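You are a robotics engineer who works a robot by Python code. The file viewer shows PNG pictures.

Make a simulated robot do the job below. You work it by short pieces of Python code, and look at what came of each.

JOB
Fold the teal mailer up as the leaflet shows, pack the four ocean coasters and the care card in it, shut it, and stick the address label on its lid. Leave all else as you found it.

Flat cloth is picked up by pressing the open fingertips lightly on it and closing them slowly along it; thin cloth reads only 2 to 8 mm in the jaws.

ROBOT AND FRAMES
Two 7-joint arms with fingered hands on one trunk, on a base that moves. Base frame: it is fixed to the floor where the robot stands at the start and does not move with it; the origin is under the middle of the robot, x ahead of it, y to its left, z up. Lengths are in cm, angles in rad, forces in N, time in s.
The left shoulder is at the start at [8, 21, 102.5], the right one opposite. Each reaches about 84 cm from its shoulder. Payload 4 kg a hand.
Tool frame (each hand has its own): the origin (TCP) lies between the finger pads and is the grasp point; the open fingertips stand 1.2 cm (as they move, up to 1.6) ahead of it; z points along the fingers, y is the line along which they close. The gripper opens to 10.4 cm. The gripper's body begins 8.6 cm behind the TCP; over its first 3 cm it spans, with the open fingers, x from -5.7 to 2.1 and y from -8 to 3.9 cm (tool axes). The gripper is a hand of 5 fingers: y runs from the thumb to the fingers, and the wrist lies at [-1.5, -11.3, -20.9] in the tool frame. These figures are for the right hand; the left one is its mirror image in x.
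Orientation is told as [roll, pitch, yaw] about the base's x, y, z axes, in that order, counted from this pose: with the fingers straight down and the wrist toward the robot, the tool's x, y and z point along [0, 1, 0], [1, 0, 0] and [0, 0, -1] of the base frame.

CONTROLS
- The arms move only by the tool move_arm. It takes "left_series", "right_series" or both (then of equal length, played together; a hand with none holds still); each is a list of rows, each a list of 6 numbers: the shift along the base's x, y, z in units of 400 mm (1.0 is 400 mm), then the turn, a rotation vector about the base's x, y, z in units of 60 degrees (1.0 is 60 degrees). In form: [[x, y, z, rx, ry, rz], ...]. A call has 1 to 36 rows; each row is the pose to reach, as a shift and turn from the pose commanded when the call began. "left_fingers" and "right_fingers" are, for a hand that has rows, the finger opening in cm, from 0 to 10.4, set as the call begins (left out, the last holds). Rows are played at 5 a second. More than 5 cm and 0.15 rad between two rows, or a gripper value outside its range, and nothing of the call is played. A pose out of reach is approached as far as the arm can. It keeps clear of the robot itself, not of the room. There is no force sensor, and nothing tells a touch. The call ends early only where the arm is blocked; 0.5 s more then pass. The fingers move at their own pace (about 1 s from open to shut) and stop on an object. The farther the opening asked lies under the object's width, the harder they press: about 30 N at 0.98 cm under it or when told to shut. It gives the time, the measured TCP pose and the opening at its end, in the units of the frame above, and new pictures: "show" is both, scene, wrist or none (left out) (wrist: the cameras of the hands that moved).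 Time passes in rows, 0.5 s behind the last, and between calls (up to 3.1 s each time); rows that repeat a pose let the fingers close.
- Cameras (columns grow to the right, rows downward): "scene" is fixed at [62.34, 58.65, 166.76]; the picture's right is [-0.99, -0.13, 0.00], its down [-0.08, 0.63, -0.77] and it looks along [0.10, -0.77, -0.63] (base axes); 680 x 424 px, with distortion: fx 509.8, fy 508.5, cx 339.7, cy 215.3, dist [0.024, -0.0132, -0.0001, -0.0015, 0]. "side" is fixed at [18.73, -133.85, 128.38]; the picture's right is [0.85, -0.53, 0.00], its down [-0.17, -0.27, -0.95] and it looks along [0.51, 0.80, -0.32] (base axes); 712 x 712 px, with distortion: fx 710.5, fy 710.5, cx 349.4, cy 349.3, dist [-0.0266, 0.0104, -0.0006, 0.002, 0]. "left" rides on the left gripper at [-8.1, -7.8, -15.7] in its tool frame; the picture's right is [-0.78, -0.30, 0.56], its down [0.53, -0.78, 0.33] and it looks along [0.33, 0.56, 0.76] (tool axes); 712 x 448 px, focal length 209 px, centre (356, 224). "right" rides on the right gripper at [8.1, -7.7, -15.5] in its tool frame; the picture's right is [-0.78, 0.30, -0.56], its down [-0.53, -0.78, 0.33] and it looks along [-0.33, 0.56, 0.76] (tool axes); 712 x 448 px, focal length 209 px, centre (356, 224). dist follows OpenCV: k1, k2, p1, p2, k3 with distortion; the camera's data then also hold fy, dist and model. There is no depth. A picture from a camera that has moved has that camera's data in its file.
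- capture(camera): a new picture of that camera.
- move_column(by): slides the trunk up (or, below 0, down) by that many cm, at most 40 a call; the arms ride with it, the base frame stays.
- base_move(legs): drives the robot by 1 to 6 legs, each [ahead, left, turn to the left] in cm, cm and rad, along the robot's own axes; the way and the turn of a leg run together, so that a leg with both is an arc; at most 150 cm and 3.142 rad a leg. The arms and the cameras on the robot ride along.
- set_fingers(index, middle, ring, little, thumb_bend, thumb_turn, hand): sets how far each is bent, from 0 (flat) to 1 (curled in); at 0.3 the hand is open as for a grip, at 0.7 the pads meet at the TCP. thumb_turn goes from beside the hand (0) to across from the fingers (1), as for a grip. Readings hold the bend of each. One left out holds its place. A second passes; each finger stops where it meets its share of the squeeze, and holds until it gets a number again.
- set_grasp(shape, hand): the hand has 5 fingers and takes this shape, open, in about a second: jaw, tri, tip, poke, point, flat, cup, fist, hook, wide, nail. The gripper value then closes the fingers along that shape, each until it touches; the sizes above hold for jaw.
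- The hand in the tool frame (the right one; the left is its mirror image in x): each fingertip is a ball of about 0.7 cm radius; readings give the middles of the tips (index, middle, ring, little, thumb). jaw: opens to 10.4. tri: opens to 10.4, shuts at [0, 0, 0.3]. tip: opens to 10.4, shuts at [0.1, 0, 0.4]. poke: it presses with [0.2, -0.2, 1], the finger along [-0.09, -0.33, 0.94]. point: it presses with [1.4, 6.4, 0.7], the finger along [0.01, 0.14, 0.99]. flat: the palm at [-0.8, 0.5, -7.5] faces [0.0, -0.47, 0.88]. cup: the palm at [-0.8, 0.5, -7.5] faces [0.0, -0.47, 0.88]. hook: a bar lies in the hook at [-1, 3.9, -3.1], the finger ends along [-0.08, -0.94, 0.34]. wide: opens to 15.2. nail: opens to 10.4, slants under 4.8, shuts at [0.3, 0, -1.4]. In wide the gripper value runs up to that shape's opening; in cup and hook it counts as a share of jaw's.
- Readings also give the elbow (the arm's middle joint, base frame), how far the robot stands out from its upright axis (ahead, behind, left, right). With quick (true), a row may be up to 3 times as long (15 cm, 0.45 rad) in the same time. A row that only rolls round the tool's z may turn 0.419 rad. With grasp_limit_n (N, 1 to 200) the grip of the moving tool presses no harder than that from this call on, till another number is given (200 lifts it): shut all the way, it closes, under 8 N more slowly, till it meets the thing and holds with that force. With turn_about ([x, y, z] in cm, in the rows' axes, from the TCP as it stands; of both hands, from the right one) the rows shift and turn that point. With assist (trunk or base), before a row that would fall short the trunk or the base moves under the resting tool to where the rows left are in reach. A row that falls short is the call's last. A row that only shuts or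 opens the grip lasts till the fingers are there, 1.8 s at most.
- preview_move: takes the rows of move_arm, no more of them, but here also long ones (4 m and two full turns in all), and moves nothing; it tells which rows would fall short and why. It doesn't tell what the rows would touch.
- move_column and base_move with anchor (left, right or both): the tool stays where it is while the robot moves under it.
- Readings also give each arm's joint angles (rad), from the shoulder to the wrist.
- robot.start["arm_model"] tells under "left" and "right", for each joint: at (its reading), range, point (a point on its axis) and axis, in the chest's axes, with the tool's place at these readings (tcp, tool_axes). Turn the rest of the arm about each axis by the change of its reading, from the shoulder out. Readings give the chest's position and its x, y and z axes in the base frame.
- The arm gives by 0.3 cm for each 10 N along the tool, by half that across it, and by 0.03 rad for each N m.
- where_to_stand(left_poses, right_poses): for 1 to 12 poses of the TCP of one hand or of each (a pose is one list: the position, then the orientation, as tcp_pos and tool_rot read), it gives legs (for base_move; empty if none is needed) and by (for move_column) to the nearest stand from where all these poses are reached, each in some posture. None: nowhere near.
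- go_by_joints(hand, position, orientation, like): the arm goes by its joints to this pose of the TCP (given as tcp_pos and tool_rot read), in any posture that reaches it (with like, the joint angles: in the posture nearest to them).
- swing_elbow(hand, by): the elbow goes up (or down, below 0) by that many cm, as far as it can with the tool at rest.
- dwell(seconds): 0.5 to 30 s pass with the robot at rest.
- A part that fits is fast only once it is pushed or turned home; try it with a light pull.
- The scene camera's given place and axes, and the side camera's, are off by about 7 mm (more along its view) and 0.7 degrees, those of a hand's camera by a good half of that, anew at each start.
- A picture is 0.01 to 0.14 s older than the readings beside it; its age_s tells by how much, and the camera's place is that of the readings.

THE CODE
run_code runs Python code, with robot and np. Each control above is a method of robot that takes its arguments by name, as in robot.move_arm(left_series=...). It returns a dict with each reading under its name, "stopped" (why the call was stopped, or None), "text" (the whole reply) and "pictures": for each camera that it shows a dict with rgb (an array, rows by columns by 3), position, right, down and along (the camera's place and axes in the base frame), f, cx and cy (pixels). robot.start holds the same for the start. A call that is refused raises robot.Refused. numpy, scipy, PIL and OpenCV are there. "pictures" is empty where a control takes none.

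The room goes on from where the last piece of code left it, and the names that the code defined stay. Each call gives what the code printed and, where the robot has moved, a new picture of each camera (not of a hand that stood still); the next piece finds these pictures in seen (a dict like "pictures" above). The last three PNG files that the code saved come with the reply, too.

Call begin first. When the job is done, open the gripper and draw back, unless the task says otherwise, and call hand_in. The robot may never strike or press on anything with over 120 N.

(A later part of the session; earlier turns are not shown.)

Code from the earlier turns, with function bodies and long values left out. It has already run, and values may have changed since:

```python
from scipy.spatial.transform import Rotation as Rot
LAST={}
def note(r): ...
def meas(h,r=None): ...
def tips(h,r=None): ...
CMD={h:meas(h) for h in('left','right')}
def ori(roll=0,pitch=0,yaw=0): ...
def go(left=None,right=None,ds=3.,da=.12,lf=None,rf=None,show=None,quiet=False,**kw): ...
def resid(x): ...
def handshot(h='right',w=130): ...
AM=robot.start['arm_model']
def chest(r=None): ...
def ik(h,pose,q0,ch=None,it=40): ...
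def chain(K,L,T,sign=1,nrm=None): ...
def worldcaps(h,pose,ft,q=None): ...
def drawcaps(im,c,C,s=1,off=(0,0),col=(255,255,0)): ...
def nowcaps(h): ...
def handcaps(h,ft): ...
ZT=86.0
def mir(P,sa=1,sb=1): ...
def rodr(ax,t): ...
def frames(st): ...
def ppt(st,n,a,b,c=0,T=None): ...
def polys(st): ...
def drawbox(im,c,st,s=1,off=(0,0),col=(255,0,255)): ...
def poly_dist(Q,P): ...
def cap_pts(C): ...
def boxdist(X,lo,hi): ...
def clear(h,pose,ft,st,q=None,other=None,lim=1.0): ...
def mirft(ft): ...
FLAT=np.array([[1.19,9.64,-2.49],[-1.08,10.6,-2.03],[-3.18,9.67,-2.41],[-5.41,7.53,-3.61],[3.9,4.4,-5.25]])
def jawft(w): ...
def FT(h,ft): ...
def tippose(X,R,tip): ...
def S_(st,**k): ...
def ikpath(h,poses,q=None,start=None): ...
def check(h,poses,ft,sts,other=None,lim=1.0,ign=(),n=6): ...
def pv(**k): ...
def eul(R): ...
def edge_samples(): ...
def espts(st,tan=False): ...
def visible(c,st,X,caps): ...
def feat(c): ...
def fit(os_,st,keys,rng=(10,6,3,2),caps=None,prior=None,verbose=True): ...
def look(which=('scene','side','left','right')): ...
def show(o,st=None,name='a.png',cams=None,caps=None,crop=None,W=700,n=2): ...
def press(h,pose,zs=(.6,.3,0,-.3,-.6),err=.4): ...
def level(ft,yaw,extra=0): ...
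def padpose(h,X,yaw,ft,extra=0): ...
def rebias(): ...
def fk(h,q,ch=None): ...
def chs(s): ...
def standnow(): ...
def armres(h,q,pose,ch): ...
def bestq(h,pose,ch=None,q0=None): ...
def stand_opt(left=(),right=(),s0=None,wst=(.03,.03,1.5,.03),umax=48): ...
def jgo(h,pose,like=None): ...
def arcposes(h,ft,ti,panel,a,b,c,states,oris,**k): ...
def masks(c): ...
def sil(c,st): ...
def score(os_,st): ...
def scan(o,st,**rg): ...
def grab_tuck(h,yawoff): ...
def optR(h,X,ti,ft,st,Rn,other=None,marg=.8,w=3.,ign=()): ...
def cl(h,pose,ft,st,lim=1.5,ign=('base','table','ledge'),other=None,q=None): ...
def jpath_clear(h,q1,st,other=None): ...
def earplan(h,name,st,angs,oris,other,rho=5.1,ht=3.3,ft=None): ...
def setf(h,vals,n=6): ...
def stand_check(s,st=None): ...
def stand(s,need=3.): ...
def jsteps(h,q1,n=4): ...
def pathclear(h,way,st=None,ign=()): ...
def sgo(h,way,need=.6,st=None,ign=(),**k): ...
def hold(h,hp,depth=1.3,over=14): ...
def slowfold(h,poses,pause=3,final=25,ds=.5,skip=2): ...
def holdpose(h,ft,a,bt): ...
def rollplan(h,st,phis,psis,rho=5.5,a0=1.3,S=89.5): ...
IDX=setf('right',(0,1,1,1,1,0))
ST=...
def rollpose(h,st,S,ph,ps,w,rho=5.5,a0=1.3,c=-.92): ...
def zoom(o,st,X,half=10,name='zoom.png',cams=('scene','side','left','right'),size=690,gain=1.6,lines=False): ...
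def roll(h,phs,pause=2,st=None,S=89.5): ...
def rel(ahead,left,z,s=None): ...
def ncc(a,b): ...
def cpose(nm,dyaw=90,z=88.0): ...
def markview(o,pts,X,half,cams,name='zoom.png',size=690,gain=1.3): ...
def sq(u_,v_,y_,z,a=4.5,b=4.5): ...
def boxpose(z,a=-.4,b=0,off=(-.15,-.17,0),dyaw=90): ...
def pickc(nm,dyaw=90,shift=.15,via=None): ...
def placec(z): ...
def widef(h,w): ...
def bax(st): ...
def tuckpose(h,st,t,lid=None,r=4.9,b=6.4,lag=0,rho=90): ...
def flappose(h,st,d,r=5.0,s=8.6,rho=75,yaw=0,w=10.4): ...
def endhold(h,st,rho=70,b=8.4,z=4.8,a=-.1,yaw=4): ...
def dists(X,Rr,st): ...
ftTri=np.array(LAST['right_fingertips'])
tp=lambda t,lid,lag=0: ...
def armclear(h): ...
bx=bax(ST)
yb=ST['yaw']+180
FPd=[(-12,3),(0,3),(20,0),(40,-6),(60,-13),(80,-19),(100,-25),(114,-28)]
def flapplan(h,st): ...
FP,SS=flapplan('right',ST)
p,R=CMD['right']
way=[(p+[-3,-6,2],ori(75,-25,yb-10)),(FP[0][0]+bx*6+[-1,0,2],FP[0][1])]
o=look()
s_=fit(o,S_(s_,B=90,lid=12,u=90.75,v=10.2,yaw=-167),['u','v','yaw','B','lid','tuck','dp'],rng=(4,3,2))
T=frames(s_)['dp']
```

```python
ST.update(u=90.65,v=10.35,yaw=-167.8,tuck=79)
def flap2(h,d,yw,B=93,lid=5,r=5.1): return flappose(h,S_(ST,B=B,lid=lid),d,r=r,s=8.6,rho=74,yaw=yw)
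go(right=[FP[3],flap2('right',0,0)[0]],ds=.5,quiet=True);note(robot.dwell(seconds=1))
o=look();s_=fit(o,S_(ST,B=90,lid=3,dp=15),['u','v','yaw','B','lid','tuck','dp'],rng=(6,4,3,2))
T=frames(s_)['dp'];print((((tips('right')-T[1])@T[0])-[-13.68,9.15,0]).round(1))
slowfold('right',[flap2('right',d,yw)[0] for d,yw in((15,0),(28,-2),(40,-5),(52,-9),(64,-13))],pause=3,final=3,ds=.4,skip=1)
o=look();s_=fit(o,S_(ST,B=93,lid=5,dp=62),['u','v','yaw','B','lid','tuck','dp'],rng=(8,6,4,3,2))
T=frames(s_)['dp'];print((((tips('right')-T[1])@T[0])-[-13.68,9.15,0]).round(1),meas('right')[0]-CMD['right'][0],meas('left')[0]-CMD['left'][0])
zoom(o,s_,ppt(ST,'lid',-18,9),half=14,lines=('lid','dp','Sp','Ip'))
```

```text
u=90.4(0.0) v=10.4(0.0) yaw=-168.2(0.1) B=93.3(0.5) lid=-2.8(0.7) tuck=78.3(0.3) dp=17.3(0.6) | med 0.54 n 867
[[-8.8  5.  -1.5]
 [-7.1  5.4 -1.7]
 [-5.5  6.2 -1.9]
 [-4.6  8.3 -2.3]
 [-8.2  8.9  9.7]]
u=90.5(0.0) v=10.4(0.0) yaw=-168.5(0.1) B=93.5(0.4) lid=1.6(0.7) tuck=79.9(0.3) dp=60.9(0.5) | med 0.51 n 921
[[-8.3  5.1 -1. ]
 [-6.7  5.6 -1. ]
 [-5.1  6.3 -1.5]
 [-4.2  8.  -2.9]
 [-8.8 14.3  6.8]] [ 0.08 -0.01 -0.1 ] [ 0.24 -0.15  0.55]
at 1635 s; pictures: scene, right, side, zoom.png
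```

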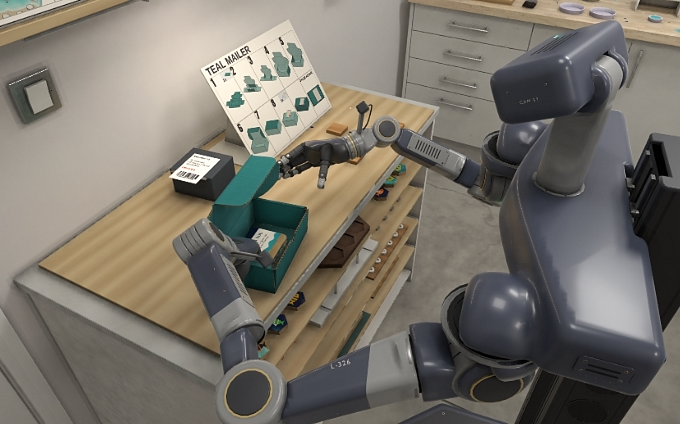

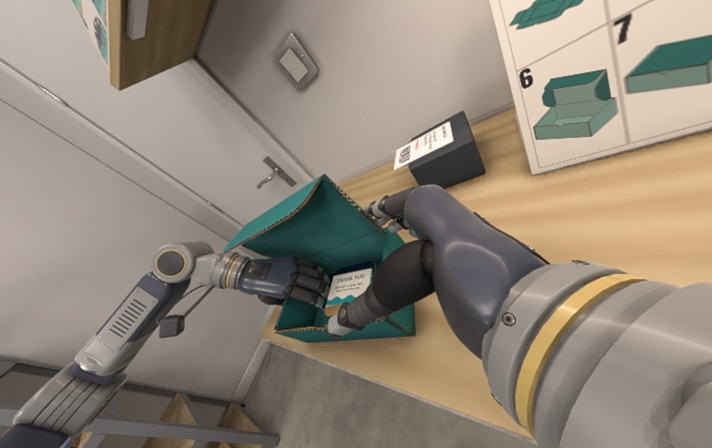

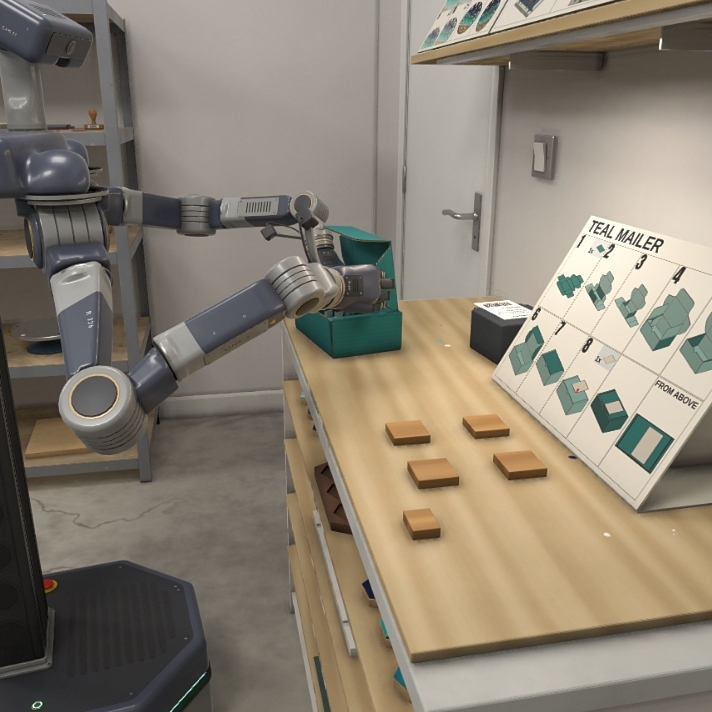

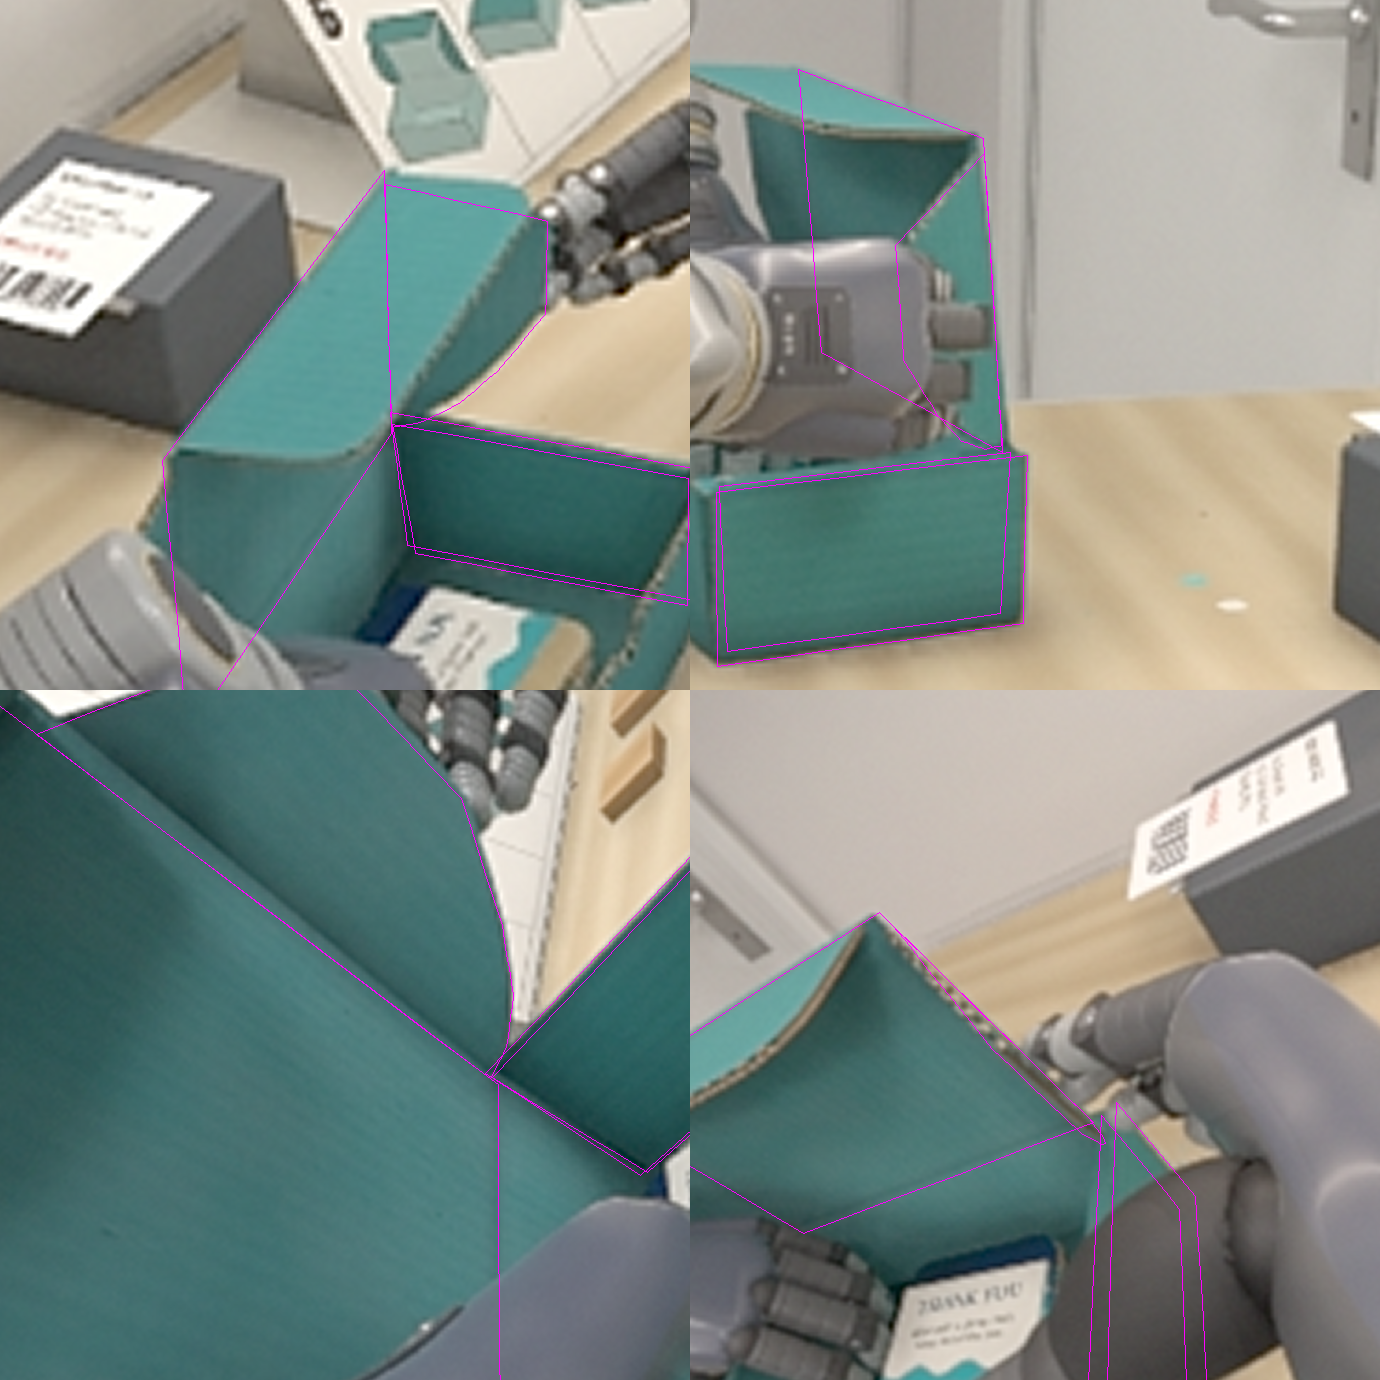

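```python
ST.update(u=90.5,v=10.4,yaw=-168.4)
slowfold('right',[flap2('right',d,yw,lid=l,r=4.8)[0] for d,yw,l in((75,-17,1),(86,-21,0),(96,-24,-1),(106,-27,-2),(116,-29,-3))],pause=3,final=4,ds=.4,skip=0)
o=look();s_=fit(o,S_(ST,B=92,lid=-2,dp=113),['u','v','yaw','B','lid','tuck','dp'],rng=(8,6,4,3,2))
T=frames(s_)['dp'];print((((tips('right')-T[1])@T[0])-[-13.68,9.15,0]).round(1),meas('right')[0]-CMD['right'][0],meas('left')[0]-CMD['left'][0])
zoom(o,s_,ppt(ST,'lid',-18,9),half=14,lines=('lid','dp','Sp','Ip'))
```

```text
u=90.5(0.0) v=10.4(0.0) yaw=-168.3(0.1) B=92.5(0.4) lid=-2.8(0.7) tuck=77.0(0.3) dp=109.1(0.6) | med 0.61 n 972
[[-8.7  4.8 -0.7]
 [-7.   4.9 -1. ]
 [-5.5  5.2 -1.8]
 [-4.5  5.8 -3.8]
 [-8.1 16.6  1.2]] [ 0.09 -0.15  0.09] [ 0.04 -0.08  0.68]
at 1657 s; pictures: scene, right, side, zoom.png
```

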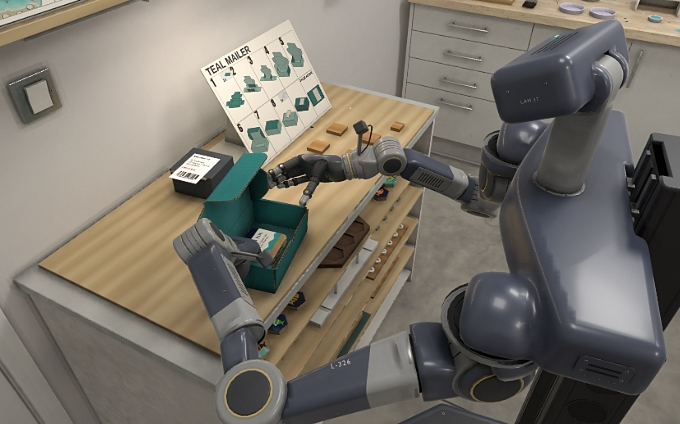

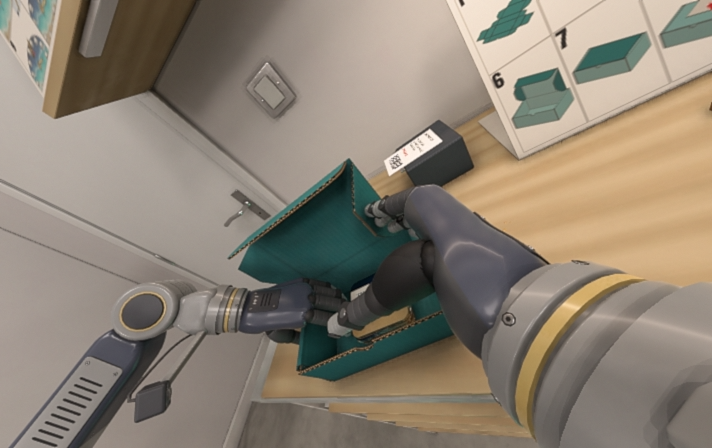

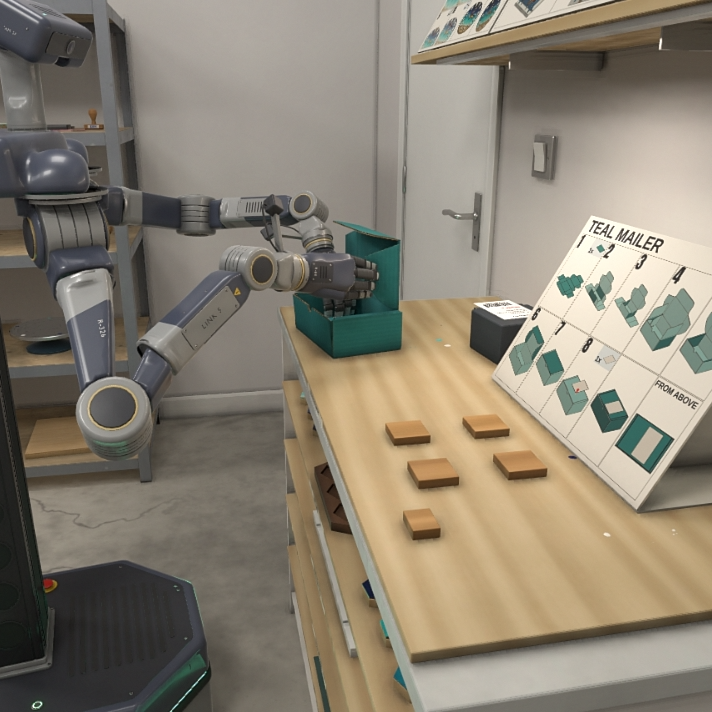

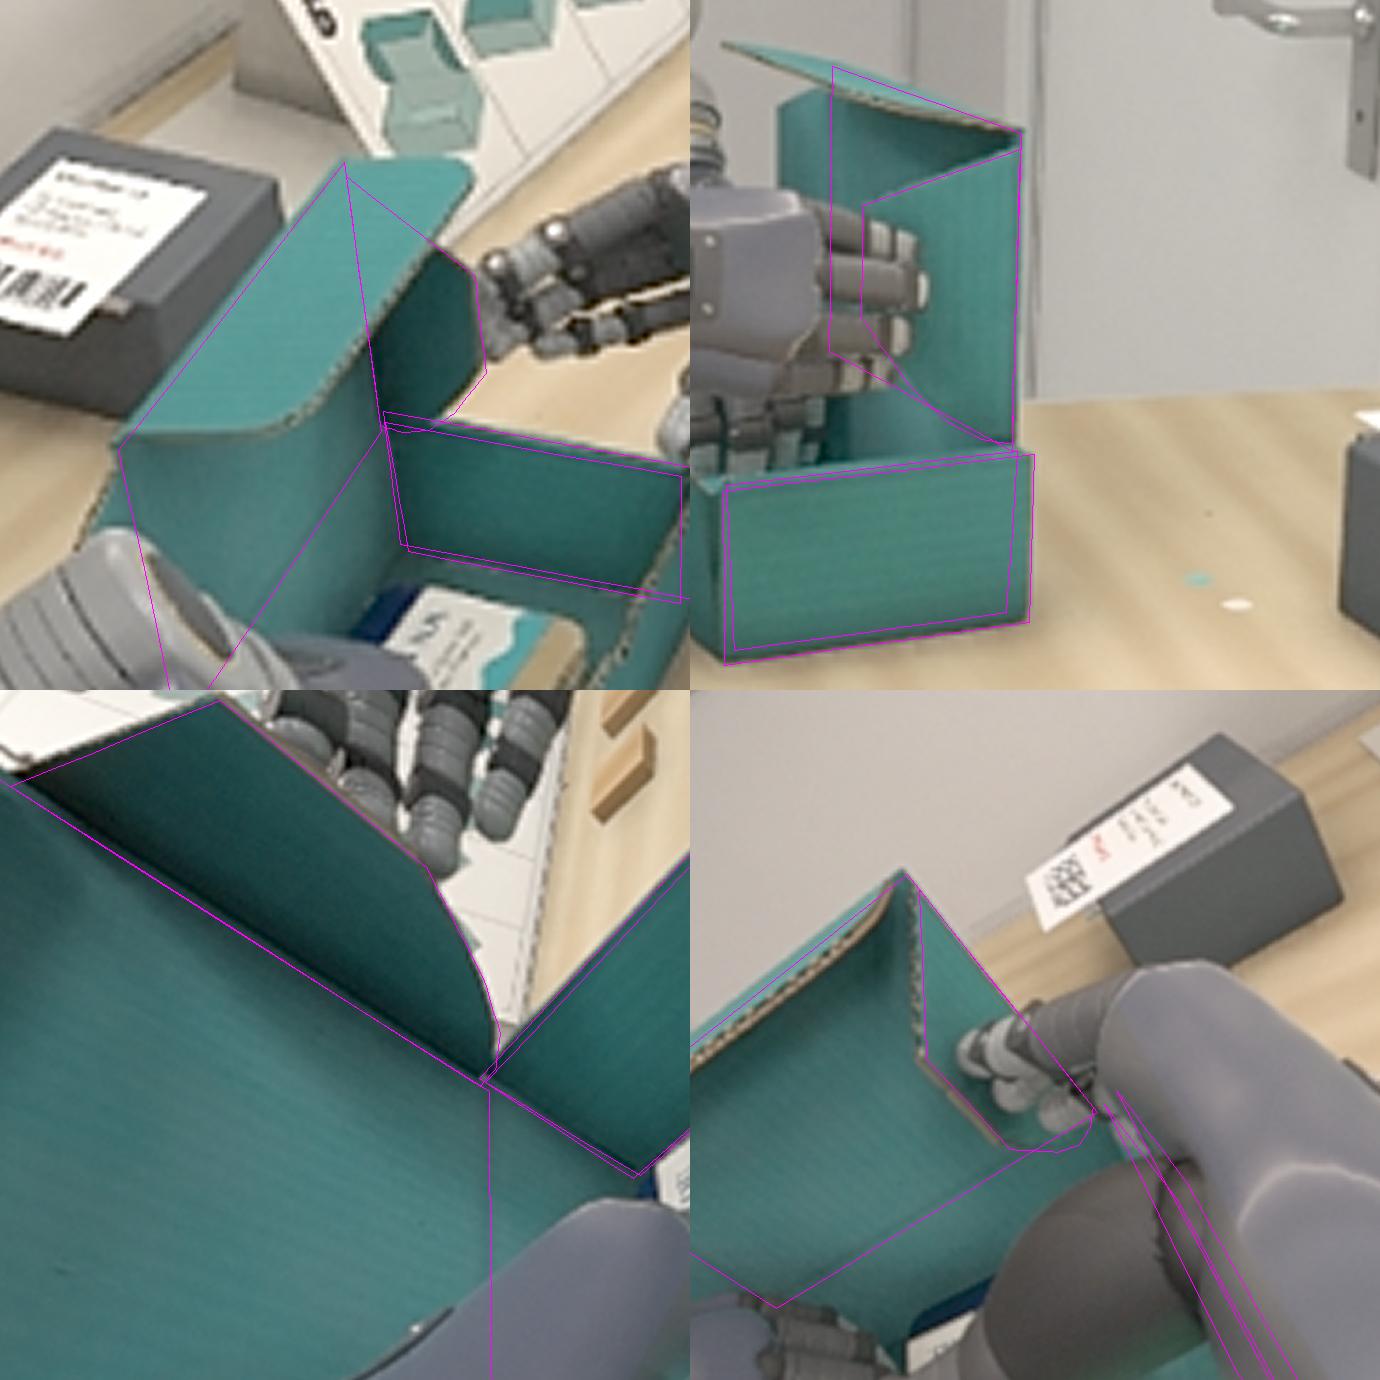

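```python
slowfold('right',[flap2('right',123,-30,lid=-4,r=4.8)[0]],final=25,ds=.4,skip=0)
go(right=[flap2('right',d,yw,lid=l,r=4.8)[0] for d,yw,l in((106,-27,-2),(90,-22,-1),(75,-18,0))],ds=.5,quiet=True)
p,R=CMD['right'];go(right=(p+bx*5,R),ds=1.5,quiet=True);note(robot.dwell(seconds=2))
o=look();s_=scan(o,S_(ST,B=92,lid=-3,dp=92),dp=(75,111));s_=fit(o,s_,['u','v','yaw','B','lid','tuck','dp'],rng=(4,3,2))
zoom(o,s_,ppt(ST,'lid',-18,9),half=14,lines=('lid','dp','Sp','Ip'))
```

```text
scan {'dp': 88.5}
u=90.5(0.0) v=10.5(0.0) yaw=-168.5(0.1) B=93.4(0.4) lid=-5.0(0.7) tuck=79.8(0.5) dp=90.4(0.7) | med 0.52 n 955
at 1689 s; pictures: scene, right, side, zoom.png
```

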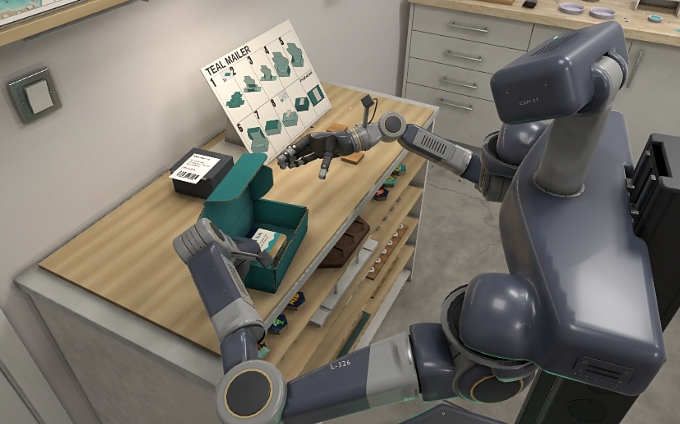

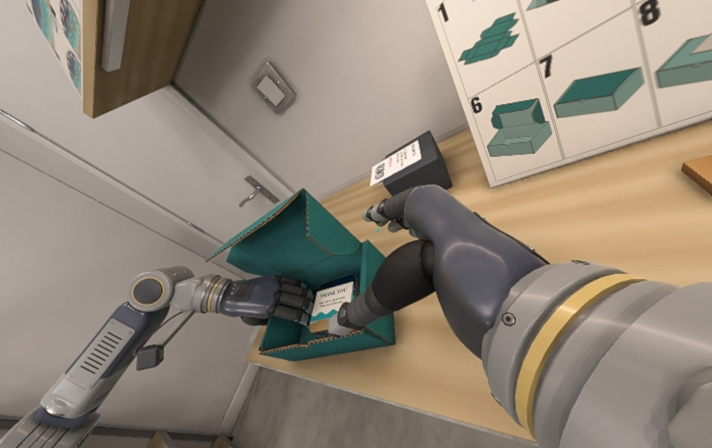

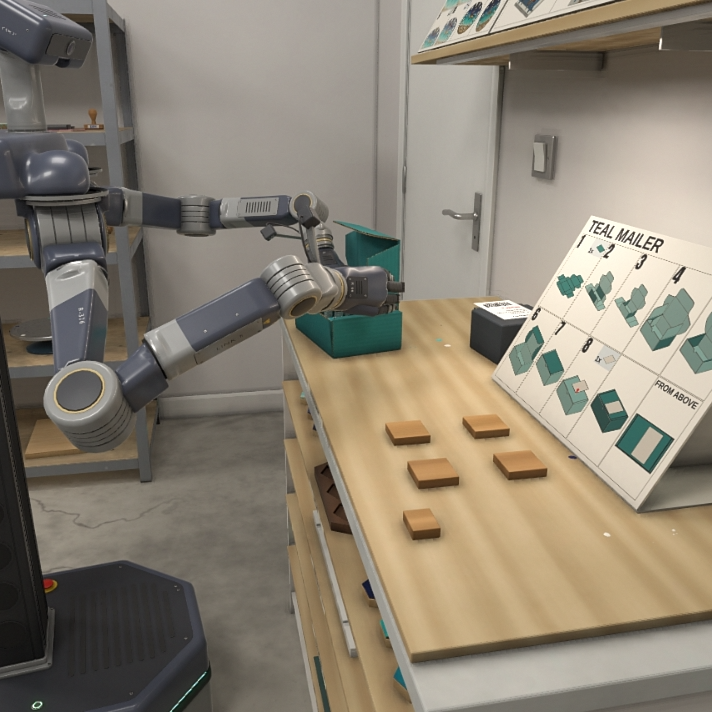

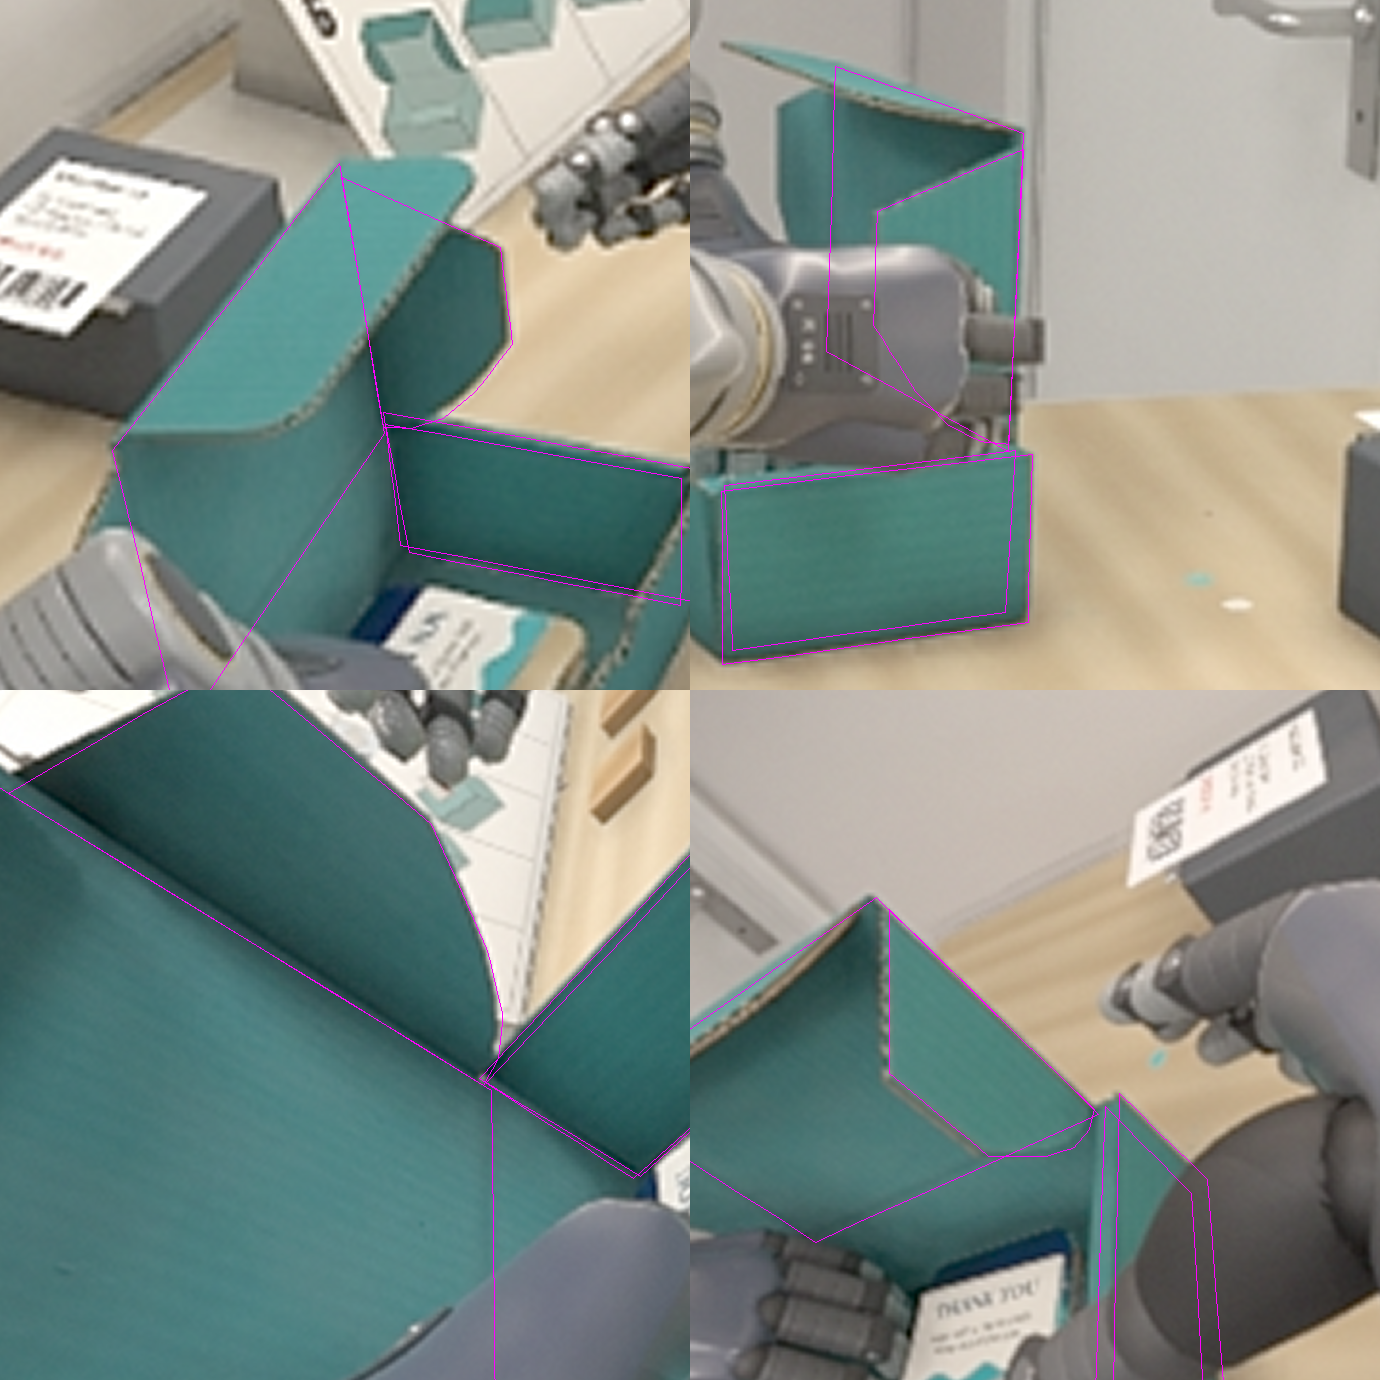

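```python
go(right=[flap2('right',d,yw,lid=l,r=4.8)[0] for d,yw,l in((80,-20,-2),(100,-26,-3),(116,-29,-4),(128,-31,-5))],ds=.5,quiet=True)
note(robot.dwell(seconds=20))
go(right=[flap2('right',d,yw,lid=l,r=4.8)[0] for d,yw,l in((110,-27,-3),(92,-22,-2),(78,-18,-1))],ds=.5,quiet=True)
p,R=CMD['right'];go(right=(p+bx*8+[-3,0,1],R),ds=1.5,quiet=True)
ST.update({k:s_[k] for k in('u','v','yaw','B','lid','tuck','dp')})
p,R=CMD['left'];go(left=(p+[0,0,2.0],R),ds=.7,quiet=True)
fa=frames(ST)['base'][0][:,0]
way=[(p+fa*1.5+[0,0,4],R),(p+fa*2.5+[0,0,9.3],R),(p+fa*3-bx*10+[0,0,11],R)];print(pathclear('left',way))
sgo('left',way,need=.2,ds=1.2)
o=look();s_=scan(o,ST,dp=(78,114));s_=fit(o,s_,['u','v','yaw','B','F','lid','tuck','dp','dm'],rng=(4,3,2));show(o,s_,'now.png')
```

```text
(0.6, 'm1', 'stack', '1/11')
scan {'dp': 109.5}
u=90.4(0.0) v=10.3(0.0) yaw=-168.3(0.1) B=88.4(0.5) F=85.7(0.3) lid=1.8(0.8) tuck=71.8(0.6) dp=101.4(1.3) dm=-224.2(1.3) | med 0.56 n 1000
at 1724 s; pictures: scene, right, left, side, now.png
```

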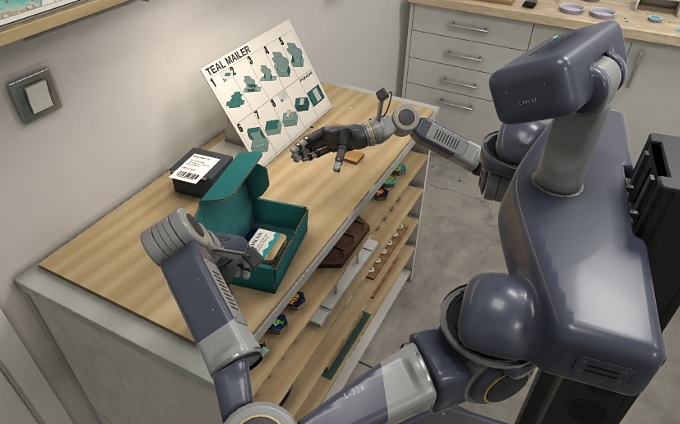

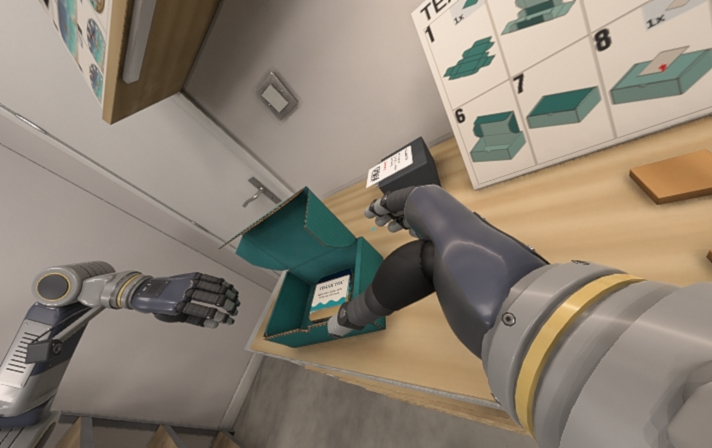

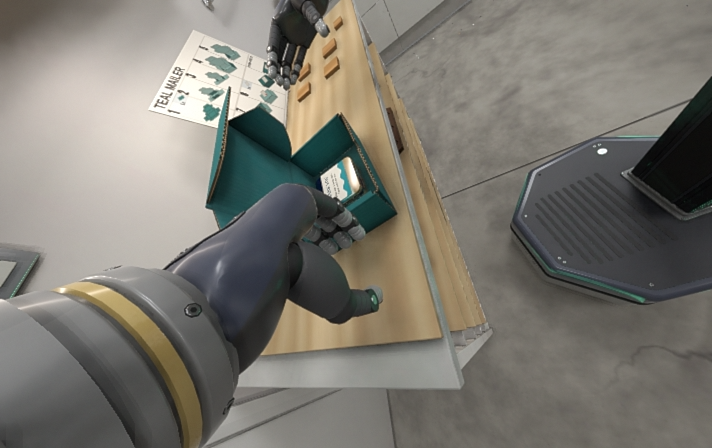

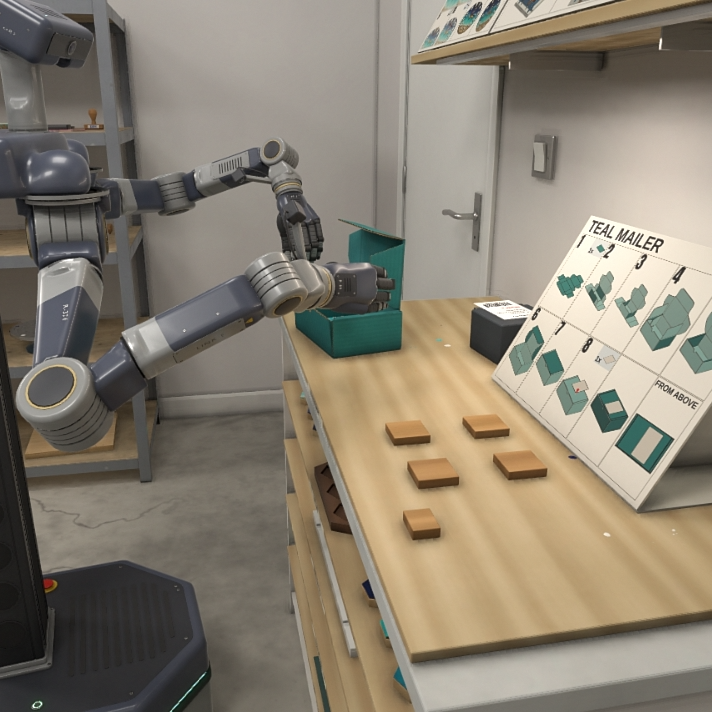

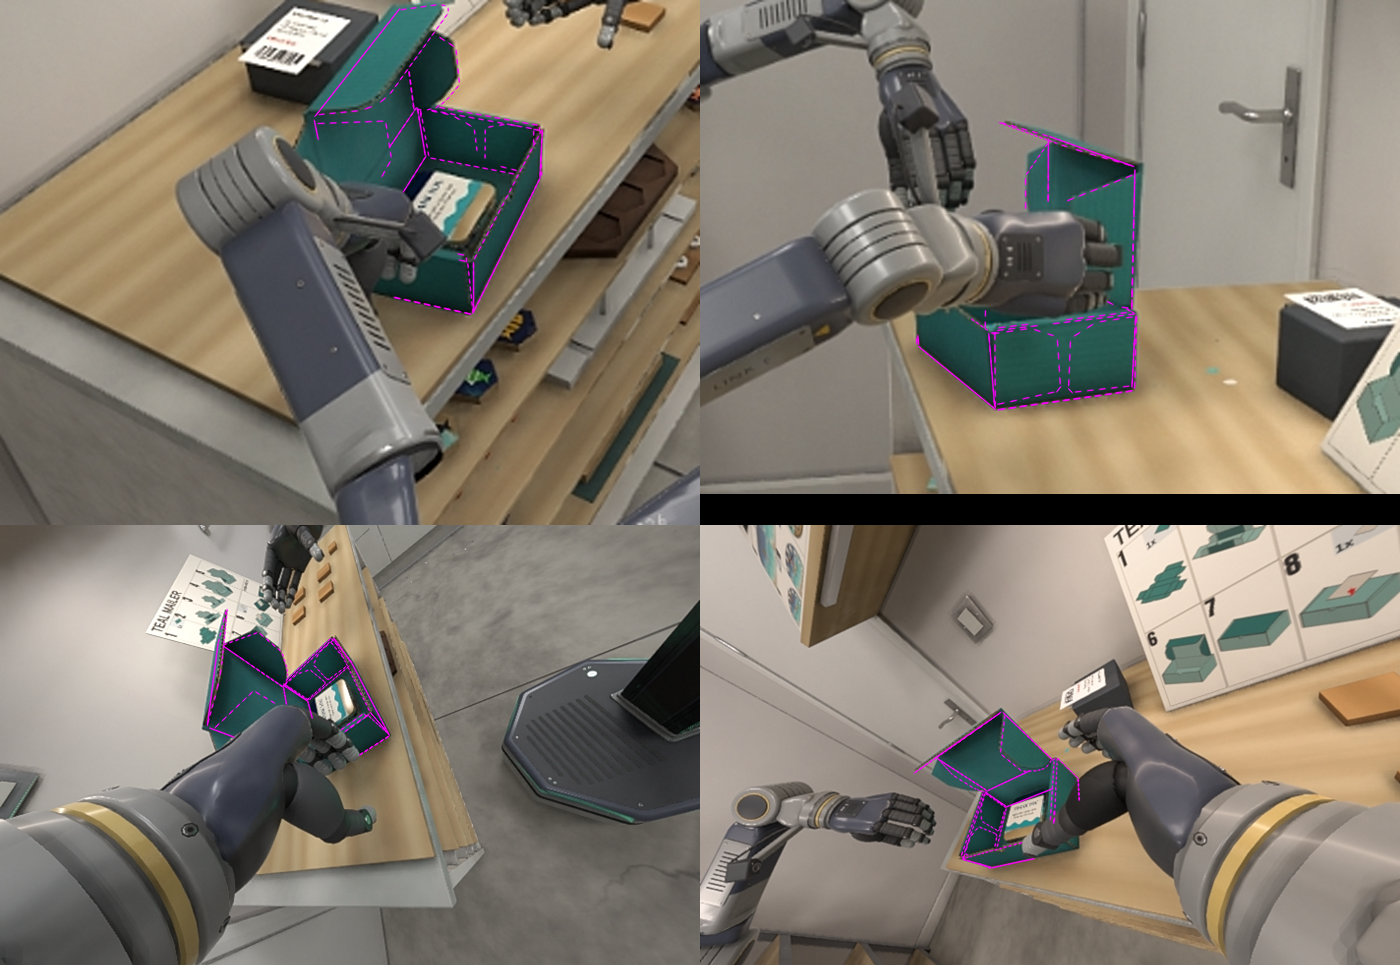

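```python
s_=fit(o,S_(ST,dm=0,dp=97,B=90,lid=-2),['u','v','yaw','B','F','lid','tuck','dp'],rng=(4,3,2));show(o,s_,'now.png')
ST.update({k:s_[k] for k in('u','v','yaw','B','F','lid','tuck','dp')});yb=ST['yaw']+180;bx=bax(ST)
ft=jawft(4.6)
lean=S_(ST,B=93,lid=7)
best=[]
for a in (1.5,2.5,3.3):
  for yw in (90,75,60):
    for ln in (0,10,18):
        R=Rot.from_rotvec(bx*np.radians(ln)).as_matrix()@ori(0,0,yb+yw)
        X=ppt(ST,'base',a,7.1);X[2]=ZT+1.1;k=int(np.argmin((ft@R.T)[:3,2]));hp=tippose(X,R,ft[k])
        c=[x for x in clear('right',hp,ft,lean,None,None,3) if x[2] not in('base','table','ledge','eFp','eBp')]
        best.append((c[0][0],a,yw,ln,k,round((hp[0]+R@ft[4])[2]-ZT,1),c[:3]))
for b_ in sorted(best,reverse=True)[:10]:print(b_)
```

```text
u=90.4(0.0) v=10.4(0.0) yaw=-168.4(0.1) B=90.5(0.5) F=85.4(0.3) lid=-5.3(0.9) tuck=79.9(0.6) dp=96.4(1.1) | med 0.61 n 1081
(0.43, 3.3, 75, 18, 0, np.float64(0.9), [(0.43, 'palm', 'F'), (0.49, 't3', 'Ip'), (0.57, 'p3', 'Ip')])
(0.34, 2.5, 75, 18, 0, np.float64(0.9), [(0.34, 'p3', 'dp'), (0.49, 't3', 'Ip'), (0.57, 'p3', 'Ip')])
(0.28, 3.3, 75, 10, 0, np.float64(1.0), [(0.28, 'palm', 'dp'), (0.32, 'p3', 'Ip'), (0.32, 'p3', 'Pp')])
(0.06, 3.3, 75, 0, 1, np.float64(1.2), [(0.06, 'm1', 'stack'), (0.26, 'p3', 'Ip'), (0.26, 'p3', 'Pp')])
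(-0.14, 2.5, 75, 0, 1, np.float64(1.2), [(-0.14, 'palm', 'dp'), (0.06, 'm1', 'stack'), (0.13, 'p3', 'dp')])
(-0.23, 2.5, 75, 10, 0, np.float64(1.0), [(-0.23, 'palm', 'dp'), (-0.14, 'p3', 'dp'), (0.23, 'p2', 'dp')])
(-0.29, 1.5, 75, 18, 0, np.float64(0.9), [(-0.29, 'p3', 'dp'), (-0.1, 'palm', 'dp'), (0.32, 'p2', 'dp')])
(-0.39, 3.3, 60, 0, 1, np.float64(1.2), [(-0.39, 'p3', 'Ip'), (-0.39, 'p3', 'Pp'), (-0.03, 'm0', 'stack')])
(-0.39, 2.5, 60, 0, 1, np.float64(1.2), [(-0.39, 'p3', 'Ip'), (-0.39, 'p3', 'Pp'), (-0.04, 'm0', 'stack')])
(-0.39, 1.5, 60, 0, 1, np.float64(1.2), [(-0.39, 'p3', 'Ip'), (-0.39, 'p3', 'Pp'), (-0.37, 'palm', 'dp')])
at 1724 s; pictures: now.png
```

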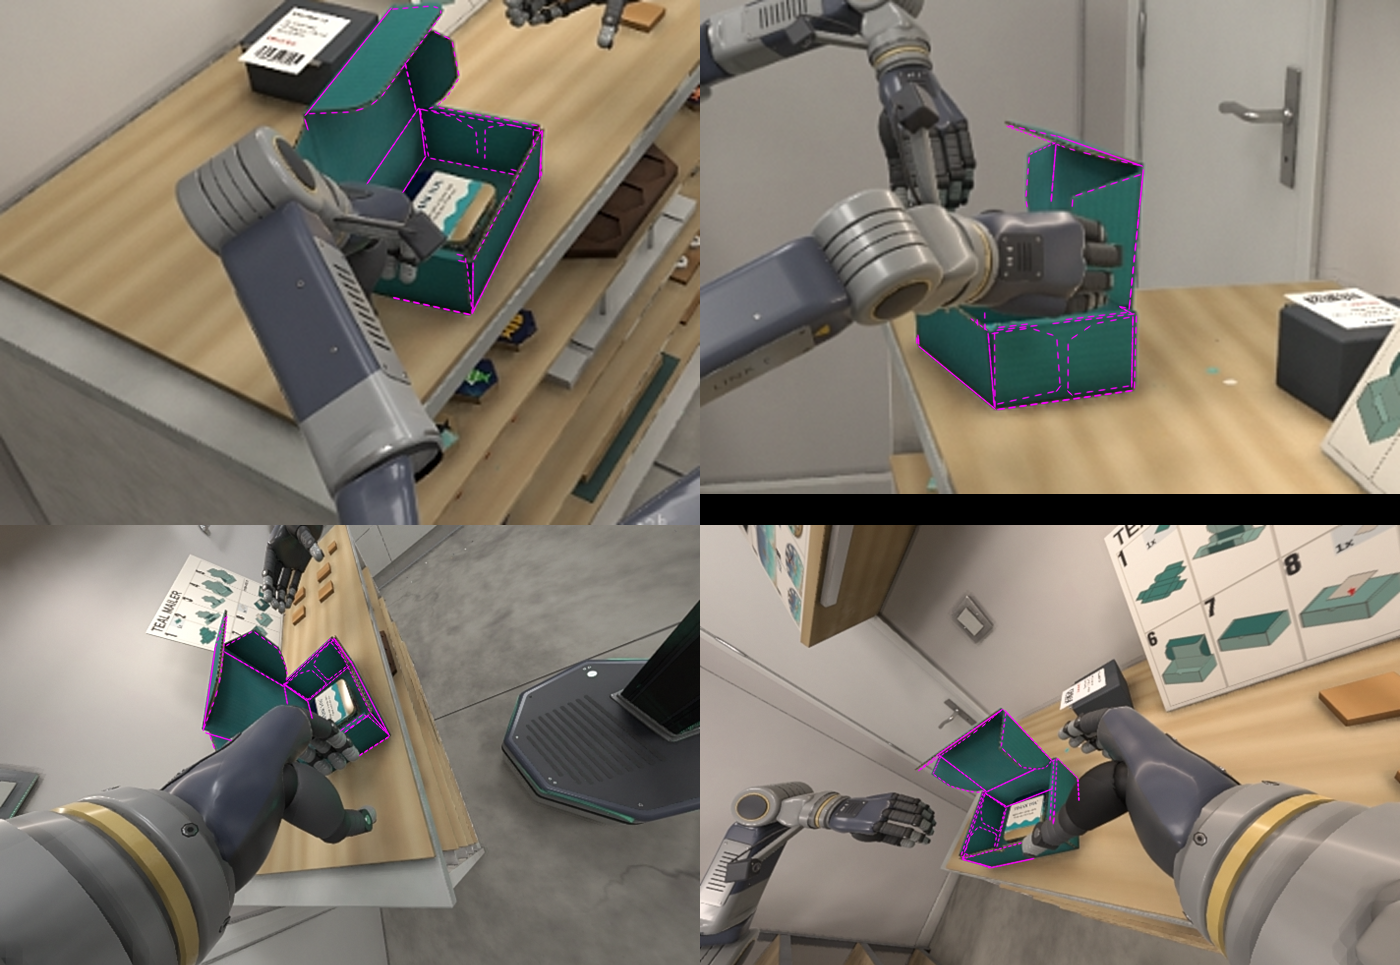

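```python
print(IDX,FLAT)
res=[]
for nm,ft,ti in(('jaw4.6',jawft(4.6),0),('jaw3',jawft(3.0),0),('jaw7',jawft(7),0),('IDX',np.array(IDX),0)):
  for a,b in((2.0,7.0),(3.3,7.0),(0.5,7.0)):
    for yw in(70,30):
        X=ppt(ST,'base',a,b);X[2]=ZT+1.25
        hp=optR('right',X,ti,ft,lean,Rot.from_rotvec(bx*np.radians(10)).as_matrix()@ori(0,0,yb+yw),marg=1.0,w=2,ign=('base','ledge','eFp','eBp'))
        c=[x for x in clear('right',hp,ft,lean,None,None,3) if x[2] not in('base','ledge','eFp','eBp') and not(x[1] in('t0','t1','m0','m1') and x[2]=='table')]
        res.append((c[0][0],nm,a,b,eul(hp[1]),((hp[0]+np.array(ft)@hp[1].T)[:,2]-ZT).round(1),c[:3],hp))
res.sort(key=lambda r:-r[0])
for r in res[:10]:print(r[:-1])
```

```text
[[ 1.22  9.62 -2.52]
 [-0.91 -0.62 -5.67]
 [-2.56 -0.88 -6.36]
 [-3.18 -1.81 -5.42]
 [ 2.01  3.65 -3.53]] [[ 1.19  9.64 -2.49]
 [-1.08 10.6  -2.03]
 [-3.18  9.67 -2.41]
 [-5.41  7.53 -3.61]
 [ 3.9   4.4  -5.25]]
(0.49, 'jaw7', 3.3, 7.0, array([-17.,   1.,  87.]), array([1.2, 1.7, 2.6, 4.3, 1.7]), [(0.49, 'p3', 'Ip'), (0.49, 'p3', 'Pp'), (0.57, 'p0', 'F')])
(0.4, 'jaw7', 2.0, 7.0, array([-24.,   0.,  80.]), array([1.2, 1.9, 2.9, 4.8, 1.6]), [(0.4, 'palm', 'F'), (0.46, 't3', 'Ip'), (0.51, 'p3', 'Ip')])
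(0.3, 'jaw4.6', 3.3, 7.0, array([-17.,  -4.,  82.]), array([1.2, 1.7, 2.6, 4.3, 1.1]), [(0.3, 't3', 'Ip'), (0.38, 't4', 'table'), (0.52, 'm0', 'stack')])
(0.24, 'jaw7', 0.5, 7.0, array([-30.,  -3.,  77.]), array([1.2, 2.1, 3.2, 5.1, 1.2]), [(0.24, 't3', 'Ip'), (0.28, 'p3', 'dp'), (0.4, 'm3', 'Ip')])
(0.11, 'jaw4.6', 2.0, 7.0, array([-23.,  -6.,  81.]), array([1.2, 1.9, 2.9, 4.7, 0.9]), [(0.11, 't3', 'Ip'), (0.13, 't4', 'table'), (0.49, 'palm', 'F')])
(0.06, 'jaw3', 3.3, 7.0, array([-17.,  -9.,  86.]), array([1.2, 1.7, 2.6, 4.3, 0.8]), [(0.06, 't4', 'table'), (0.17, 't4', 'Sp'), (0.27, 't3', 'Ip')])
(-0.07, 'jaw4.6', 0.5, 7.0, array([-30.,  -9.,  78.]), array([1.2, 2.1, 3.2, 5.1, 0.7]), [(-0.07, 't4', 'table'), (-0.04, 't3', 'Ip'), (0.17, 'p3', 'dp')])
(-0.1, 'jaw3', 2.0, 7.0, array([-22., -12.,  84.]), array([1.2, 1.9, 2.8, 4.6, 0.7]), [(-0.1, 't4', 'table'), (0.04, 't3', 'Ip'), (0.13, 't4', 'Sp')])
(-0.17, 'jaw3', 0.5, 7.0, array([-30., -14.,  82.]), array([1.2, 2. , 3.2, 5. , 0.6]), [(-0.17, 't4', 'table'), (-0.12, 't3', 'Ip'), (0.08, 't4', 'Sp')])
(-0.77, 'jaw7', 2.0, 7.0, array([-11.,  -0.,  35.]), array([1.2, 1.6, 2.3, 3.9, 1.4]), [(-0.77, 't2', 'Ip'), (-0.64, 'm2', 'Ip'), (-0.58, 'p3', 'Sp')])
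at 1724 s; pictures: none, as the robot has not moved
```

```python
def frontpinch(st,b=3.6,r=4.9):
    X=ppt(S_(st,F=88),'F',6.65+r,b);R=ori(0,0,st['yaw']+180);return tippose(X,R,[0,0,.35])
fpR=frontpinch(ST);ftTri3=ftTri.copy();ftTri3[:2,1]=2.2;ftTri3[4,1]=-2.2
print(cl('right',fpR,ftTri,lean,3,ign=('F',)));print(cl('right',fpR,ftTri3,ST,2,ign=()))
oth=worldcaps('right',fpR,ftTri)
LP=[];SS=[]
for d,yw,B_,l in((-12,3,90.5,-5.3),(0,3,90.5,-5.3),(0,0,93,4),(28,-2,93,4),(52,-9,93,4),(75,-17,93,1),(96,-24,93,-1),(116,-29,93,-3),(126,-30,93,-4)):
    q,s_=flap2('left',d,yw,B=B_,lid=l,r=5.0);LP.append(q);SS.append(s_ if d>=0 else ST)
    print(d,cl('left',q,FT('left',jawft(10.4)),SS[-1],4,other=oth,ign=('dm','lid','tuck')),'|',cl('left',q,FT('left',jawft(5)),SS[-1],3,other=oth,ign=('dm','lid','tuck')))
s3,q3=stand_opt(left=[LP[0],LP[4],LP[-1]],right=[fpR],s0=[36,0,.2,113])
```

```text
t1/stack:1.4 m1/stack:1.4 t0/stack:1.5 m0/stack:1.9 p3/Ip:2.2 p3/Pp:2.2 m3/Ip:2.3 m3/Pp:2.3
m2/F:0.8 t0/stack:0.9 t1/stack:1.0 t4/F:1.1 p2/F:1.3 t2/F:1.3 p3/F:1.4 m3/F:1.4
-12  | 
0  | 
0  | 
28  | 
52  | 
75  | 
96 t3/Pm:3.7 t3/Sm:3.7 | 
116 p4/other:3.2 t3/Pm:3.4 t3/Sm:3.4 t4/other:3.5 t3/Im:3.5 m4/other:3.6 m3/Pm:3.8 m3/Sm:3.8 | 
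126 t4/other:2.4 p4/other:3.0 m4/other:3.5 t3/Im:3.5 t3/Pm:3.5 t3/Sm:3.6 flange/other:3.8 m3/Pm:3.8 | 
stand 26.2 0.5 11.1 109.6 cost 0.4
  left [ 0.6   1.16 -0.88  0.95  1.92 -0.96  0.32] 0.1
  left [ 0.81  0.89 -0.94  1.58  1.34 -0.8   0.91] 0.1
  left [ 0.6   0.96 -1.19  1.79  0.24 -0.86  2.09] 0.2
  right [ 0.38  1.37 -1.25  1.5   0.79 -1.51  0.97] 0.1
at 1724 s; pictures: none, as the robot has not moved
```

```python
p,R=CMD['left'];sgo('left',[(p+[-8,8,6],ori(-30,0,-30))])
p,R=CMD['right'];sgo('right',[(p+[-10,-4,4],ori(30,0,yb))])
stand([27,.5,np.radians(11),111])
note(robot.set_grasp(shape='tri',hand='right'))
sgo('right',[(fpR[0]+[-3,-2,9],fpR[1]),(fpR[0]+[0,0,5],fpR[1])],rf=3.0)
note(robot.dwell(seconds=.5))
o=look();s_=fit(o,ST,['u','v','yaw','B','F','lid','tuck','dp'],rng=(4,3,2));show(o,s_,'now.png')
for h in('left','right'):print(h,meas(h)[0],eul(meas(h)[1]),LAST[h+'_joint angles'])
print(AM['left']['range'])
```

```text
sweep (15.0, 'left', 'm1', 'F')
stand now [26.86  0.97] 11.0 111.1
u=90.5(0.0) v=10.4(0.0) yaw=-168.6(0.1) B=87.9(0.4) F=86.6(0.4) lid=-1.1(0.6) tuck=77.9(0.4) dp=95.6(0.7) | med 0.48 n 1126
left [ 66.04  29.32 104.08] [-30.  -0. -27.] [1.185, 1.548, -1.168, 1.604, 2.135, -1.395, -0.005]
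right [84.48  5.33 96.47] [ 0. -0. 12.] [0.452, 1.724, -1.503, 1.529, 1.145, -1.339, 1.126]
[[-1.8675, 1.8675], [-1.15192, 2.16421], [-2.56563, 2.56563], [0.03491, 2.56563], [-2.86234, 2.86234], [-2.00713, 2.00713], [-3.00197, 3.00197]]
at 1735 s; pictures: scene, right, left, side, now.png
```

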